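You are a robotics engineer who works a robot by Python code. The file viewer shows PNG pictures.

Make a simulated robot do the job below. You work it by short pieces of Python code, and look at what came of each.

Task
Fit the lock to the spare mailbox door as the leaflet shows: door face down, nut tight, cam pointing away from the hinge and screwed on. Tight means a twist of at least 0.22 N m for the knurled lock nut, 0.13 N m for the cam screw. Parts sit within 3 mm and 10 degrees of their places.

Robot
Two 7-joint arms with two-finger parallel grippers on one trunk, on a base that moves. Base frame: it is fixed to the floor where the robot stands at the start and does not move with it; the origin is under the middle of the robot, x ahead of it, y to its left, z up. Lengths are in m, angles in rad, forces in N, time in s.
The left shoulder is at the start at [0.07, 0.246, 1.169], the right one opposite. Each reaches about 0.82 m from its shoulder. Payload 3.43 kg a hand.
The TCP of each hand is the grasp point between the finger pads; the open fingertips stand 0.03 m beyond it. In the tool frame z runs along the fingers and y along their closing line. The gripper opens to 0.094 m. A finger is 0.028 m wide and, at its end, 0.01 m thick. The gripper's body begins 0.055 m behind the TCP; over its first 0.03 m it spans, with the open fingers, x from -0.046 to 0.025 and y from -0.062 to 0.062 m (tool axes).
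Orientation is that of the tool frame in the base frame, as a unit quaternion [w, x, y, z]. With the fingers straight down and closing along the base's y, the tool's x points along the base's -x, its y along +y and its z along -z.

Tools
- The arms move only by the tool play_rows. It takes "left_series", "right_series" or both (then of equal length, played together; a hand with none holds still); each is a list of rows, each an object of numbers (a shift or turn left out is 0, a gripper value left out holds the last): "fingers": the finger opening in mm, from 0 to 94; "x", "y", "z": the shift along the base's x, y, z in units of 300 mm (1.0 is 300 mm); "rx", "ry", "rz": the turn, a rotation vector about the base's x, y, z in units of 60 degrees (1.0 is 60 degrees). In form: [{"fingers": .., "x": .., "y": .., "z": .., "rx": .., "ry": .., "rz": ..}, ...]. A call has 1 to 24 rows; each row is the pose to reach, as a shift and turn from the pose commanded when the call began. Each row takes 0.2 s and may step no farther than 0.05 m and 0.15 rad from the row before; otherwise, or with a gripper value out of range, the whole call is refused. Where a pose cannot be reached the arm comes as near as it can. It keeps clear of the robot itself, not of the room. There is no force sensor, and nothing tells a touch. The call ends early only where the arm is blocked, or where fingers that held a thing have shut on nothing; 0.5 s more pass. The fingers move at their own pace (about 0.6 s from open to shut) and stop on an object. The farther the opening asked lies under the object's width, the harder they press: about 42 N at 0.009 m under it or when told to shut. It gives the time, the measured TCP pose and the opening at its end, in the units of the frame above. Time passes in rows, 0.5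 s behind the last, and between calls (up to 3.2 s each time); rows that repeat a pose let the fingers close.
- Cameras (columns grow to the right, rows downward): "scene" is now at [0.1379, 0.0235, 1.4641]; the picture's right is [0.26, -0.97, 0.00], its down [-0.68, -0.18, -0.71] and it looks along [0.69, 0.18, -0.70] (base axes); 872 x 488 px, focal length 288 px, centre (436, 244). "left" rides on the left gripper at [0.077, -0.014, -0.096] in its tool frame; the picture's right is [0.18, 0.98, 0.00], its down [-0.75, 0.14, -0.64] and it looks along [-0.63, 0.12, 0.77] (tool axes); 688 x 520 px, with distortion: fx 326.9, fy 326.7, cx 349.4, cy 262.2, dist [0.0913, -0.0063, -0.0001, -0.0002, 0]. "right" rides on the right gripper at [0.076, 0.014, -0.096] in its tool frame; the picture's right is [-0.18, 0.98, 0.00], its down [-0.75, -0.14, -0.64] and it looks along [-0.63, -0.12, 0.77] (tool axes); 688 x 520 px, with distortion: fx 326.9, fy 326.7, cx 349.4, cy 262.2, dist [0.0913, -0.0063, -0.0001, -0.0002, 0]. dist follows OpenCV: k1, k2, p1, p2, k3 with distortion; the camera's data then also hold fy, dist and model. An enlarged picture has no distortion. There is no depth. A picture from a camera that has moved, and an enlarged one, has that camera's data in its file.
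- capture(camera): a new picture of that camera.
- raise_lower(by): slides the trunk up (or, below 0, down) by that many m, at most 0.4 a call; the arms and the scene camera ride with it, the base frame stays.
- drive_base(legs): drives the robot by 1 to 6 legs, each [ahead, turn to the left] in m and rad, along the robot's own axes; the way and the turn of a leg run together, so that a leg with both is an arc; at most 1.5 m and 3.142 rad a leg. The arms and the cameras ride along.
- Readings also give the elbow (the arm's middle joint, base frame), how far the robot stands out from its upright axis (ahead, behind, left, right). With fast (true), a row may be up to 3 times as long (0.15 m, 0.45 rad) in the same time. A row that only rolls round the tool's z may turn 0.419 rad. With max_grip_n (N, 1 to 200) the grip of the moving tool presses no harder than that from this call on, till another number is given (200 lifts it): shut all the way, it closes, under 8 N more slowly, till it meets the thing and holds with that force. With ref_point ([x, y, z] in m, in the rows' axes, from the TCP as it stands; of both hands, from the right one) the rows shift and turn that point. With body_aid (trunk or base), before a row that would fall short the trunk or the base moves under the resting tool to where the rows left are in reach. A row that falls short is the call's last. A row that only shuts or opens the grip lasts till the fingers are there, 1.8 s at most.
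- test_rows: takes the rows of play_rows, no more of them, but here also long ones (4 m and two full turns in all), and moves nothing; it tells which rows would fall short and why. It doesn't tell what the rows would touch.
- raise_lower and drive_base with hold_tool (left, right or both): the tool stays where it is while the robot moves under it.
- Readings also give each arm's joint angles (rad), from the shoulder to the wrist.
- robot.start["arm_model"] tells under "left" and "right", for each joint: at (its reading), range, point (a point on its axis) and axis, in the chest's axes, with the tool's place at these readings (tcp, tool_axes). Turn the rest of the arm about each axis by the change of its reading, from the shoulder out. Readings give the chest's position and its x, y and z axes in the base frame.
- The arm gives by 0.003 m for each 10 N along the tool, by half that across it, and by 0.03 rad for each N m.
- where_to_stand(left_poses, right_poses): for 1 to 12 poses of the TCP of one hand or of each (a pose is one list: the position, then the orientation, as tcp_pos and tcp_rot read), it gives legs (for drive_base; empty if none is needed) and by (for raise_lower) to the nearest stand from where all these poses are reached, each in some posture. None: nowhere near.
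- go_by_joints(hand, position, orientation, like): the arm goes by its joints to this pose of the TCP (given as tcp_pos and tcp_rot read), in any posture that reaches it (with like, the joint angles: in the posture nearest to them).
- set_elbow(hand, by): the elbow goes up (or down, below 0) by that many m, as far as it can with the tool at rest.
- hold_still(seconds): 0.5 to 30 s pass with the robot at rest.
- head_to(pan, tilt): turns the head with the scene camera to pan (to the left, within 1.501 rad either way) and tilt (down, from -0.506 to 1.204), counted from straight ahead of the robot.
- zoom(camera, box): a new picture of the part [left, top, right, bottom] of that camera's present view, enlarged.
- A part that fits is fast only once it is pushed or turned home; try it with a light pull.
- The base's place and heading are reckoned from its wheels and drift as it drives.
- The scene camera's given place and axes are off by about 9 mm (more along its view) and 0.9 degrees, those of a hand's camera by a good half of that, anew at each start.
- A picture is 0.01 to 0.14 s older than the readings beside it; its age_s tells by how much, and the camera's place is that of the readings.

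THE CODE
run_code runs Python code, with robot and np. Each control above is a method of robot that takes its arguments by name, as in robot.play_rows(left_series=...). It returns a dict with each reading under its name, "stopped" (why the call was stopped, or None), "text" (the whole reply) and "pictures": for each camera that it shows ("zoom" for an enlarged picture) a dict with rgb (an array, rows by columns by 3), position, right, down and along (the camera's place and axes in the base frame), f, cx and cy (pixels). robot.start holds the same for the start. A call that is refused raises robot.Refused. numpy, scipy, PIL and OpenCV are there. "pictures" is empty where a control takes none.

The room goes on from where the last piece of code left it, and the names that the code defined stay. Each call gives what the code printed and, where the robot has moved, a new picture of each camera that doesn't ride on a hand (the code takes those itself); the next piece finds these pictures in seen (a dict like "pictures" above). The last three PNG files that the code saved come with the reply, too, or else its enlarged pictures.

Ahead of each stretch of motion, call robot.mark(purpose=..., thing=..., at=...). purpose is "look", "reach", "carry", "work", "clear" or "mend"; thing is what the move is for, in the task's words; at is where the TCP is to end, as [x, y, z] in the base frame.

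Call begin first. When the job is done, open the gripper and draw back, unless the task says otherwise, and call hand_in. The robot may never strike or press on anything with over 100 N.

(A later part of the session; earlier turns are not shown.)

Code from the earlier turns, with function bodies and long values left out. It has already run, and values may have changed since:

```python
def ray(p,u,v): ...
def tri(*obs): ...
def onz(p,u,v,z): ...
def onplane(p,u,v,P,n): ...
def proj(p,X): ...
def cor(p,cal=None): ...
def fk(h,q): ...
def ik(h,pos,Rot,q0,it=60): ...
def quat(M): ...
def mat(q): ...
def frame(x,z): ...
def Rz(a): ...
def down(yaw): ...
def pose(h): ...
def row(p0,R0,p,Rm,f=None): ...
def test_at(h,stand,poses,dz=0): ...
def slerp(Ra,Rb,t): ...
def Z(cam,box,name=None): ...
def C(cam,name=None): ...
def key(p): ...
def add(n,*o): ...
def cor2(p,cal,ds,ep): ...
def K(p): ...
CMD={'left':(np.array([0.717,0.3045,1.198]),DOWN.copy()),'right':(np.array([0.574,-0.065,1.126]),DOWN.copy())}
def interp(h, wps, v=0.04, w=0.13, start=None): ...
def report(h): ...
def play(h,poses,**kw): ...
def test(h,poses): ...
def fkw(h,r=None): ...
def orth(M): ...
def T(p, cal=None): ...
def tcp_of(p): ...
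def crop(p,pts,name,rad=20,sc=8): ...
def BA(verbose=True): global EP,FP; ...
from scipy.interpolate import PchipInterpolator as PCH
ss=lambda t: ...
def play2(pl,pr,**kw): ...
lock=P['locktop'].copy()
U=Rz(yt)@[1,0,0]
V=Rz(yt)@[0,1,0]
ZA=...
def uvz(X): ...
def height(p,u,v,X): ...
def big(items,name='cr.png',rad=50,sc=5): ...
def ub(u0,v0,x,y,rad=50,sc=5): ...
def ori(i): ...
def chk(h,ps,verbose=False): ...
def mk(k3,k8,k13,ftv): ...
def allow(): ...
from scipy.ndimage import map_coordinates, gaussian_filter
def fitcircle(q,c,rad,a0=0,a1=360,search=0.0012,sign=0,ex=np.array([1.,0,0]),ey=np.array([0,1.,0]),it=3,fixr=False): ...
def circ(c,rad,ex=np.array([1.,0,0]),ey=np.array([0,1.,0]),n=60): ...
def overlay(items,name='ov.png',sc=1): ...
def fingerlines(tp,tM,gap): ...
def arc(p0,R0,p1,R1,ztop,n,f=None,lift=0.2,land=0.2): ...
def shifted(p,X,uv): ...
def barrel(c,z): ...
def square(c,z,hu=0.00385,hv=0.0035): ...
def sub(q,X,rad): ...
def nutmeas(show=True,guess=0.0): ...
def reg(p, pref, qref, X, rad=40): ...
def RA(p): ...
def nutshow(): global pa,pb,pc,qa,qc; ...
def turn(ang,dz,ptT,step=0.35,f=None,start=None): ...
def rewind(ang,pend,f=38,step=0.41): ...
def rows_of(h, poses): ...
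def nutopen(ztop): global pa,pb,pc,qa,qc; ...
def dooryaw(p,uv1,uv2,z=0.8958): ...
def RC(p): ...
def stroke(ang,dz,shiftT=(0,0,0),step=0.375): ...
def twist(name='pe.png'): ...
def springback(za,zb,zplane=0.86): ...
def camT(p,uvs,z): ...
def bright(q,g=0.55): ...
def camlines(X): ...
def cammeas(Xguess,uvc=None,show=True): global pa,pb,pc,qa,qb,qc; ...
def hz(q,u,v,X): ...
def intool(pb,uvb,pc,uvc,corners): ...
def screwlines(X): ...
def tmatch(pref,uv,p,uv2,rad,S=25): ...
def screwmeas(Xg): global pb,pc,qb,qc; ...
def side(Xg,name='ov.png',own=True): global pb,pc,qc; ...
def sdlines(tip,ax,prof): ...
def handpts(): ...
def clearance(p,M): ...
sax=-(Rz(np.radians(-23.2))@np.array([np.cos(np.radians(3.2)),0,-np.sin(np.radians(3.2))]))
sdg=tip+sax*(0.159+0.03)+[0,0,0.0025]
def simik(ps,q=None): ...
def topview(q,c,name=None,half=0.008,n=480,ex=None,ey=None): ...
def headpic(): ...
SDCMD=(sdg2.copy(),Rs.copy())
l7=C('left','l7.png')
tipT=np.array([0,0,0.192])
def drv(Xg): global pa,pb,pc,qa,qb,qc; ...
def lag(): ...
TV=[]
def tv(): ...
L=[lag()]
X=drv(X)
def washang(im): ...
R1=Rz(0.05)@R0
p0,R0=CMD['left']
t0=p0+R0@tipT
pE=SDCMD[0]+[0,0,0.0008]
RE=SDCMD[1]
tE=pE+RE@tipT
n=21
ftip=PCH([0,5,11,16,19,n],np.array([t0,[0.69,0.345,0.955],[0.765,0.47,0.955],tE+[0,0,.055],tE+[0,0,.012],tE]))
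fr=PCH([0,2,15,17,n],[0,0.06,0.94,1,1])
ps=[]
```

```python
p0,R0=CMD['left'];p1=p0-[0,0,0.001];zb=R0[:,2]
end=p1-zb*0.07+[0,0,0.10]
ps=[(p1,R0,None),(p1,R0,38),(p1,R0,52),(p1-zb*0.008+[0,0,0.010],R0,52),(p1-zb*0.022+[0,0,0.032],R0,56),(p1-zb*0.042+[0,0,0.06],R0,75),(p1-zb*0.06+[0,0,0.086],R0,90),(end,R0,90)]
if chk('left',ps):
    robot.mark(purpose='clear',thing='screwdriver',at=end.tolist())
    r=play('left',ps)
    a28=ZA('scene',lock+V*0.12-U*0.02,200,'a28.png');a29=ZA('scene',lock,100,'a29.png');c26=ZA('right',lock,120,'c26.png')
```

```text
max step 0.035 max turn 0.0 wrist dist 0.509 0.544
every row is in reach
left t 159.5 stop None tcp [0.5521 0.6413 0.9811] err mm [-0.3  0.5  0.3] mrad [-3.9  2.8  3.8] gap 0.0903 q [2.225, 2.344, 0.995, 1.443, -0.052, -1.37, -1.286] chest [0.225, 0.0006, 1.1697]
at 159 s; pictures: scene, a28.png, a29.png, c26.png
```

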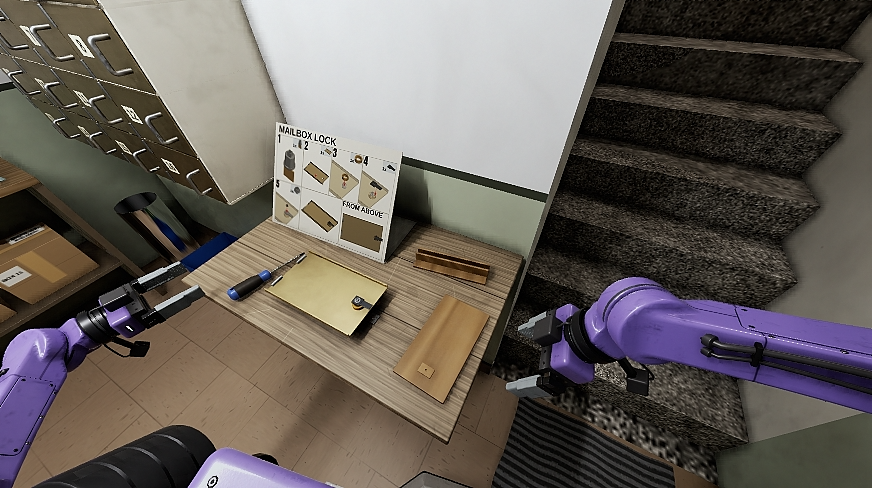

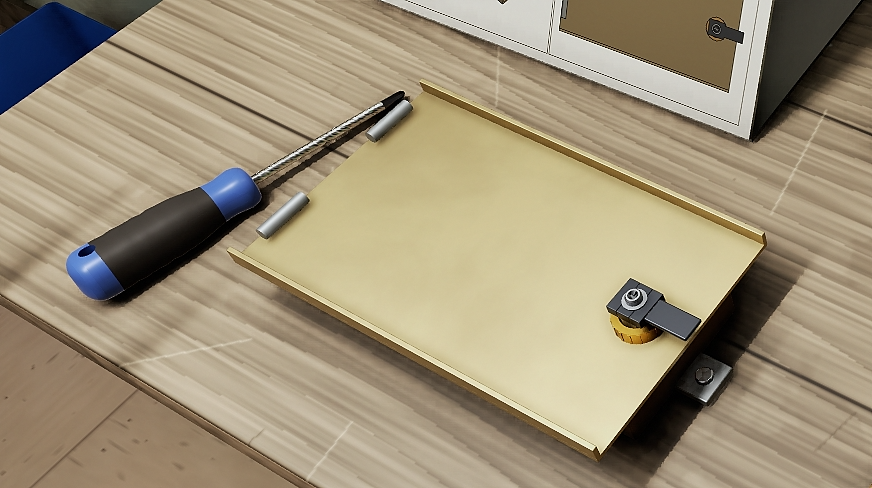

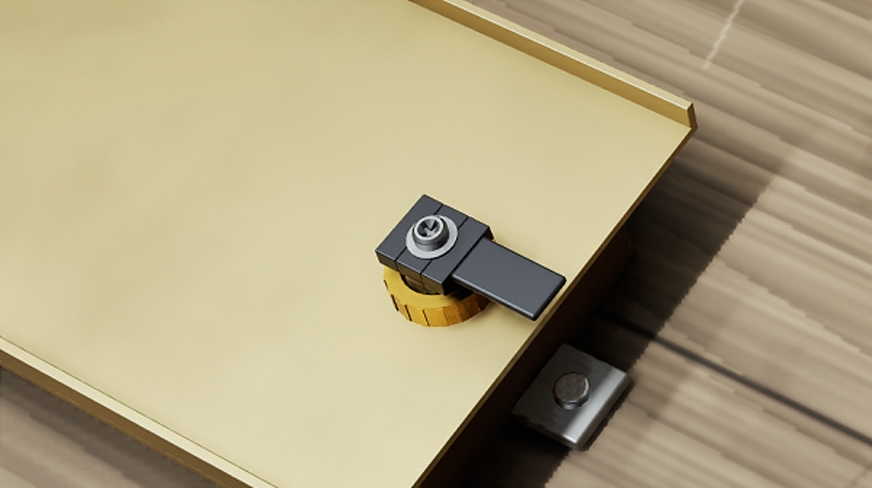

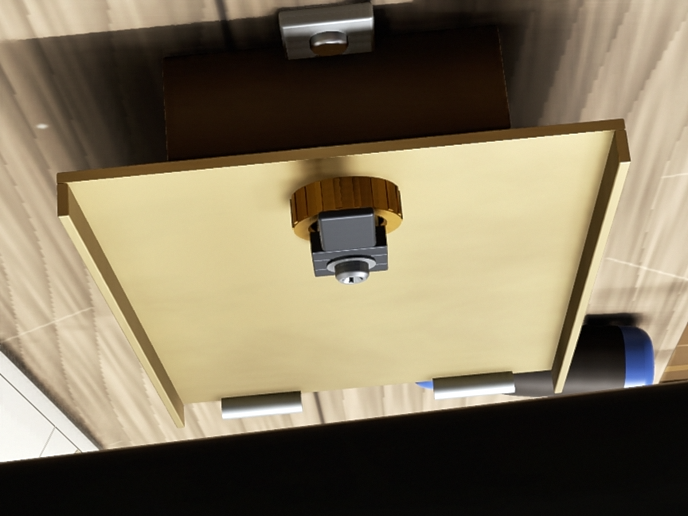

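Request:
hand_in()

```text
Handed in.
```

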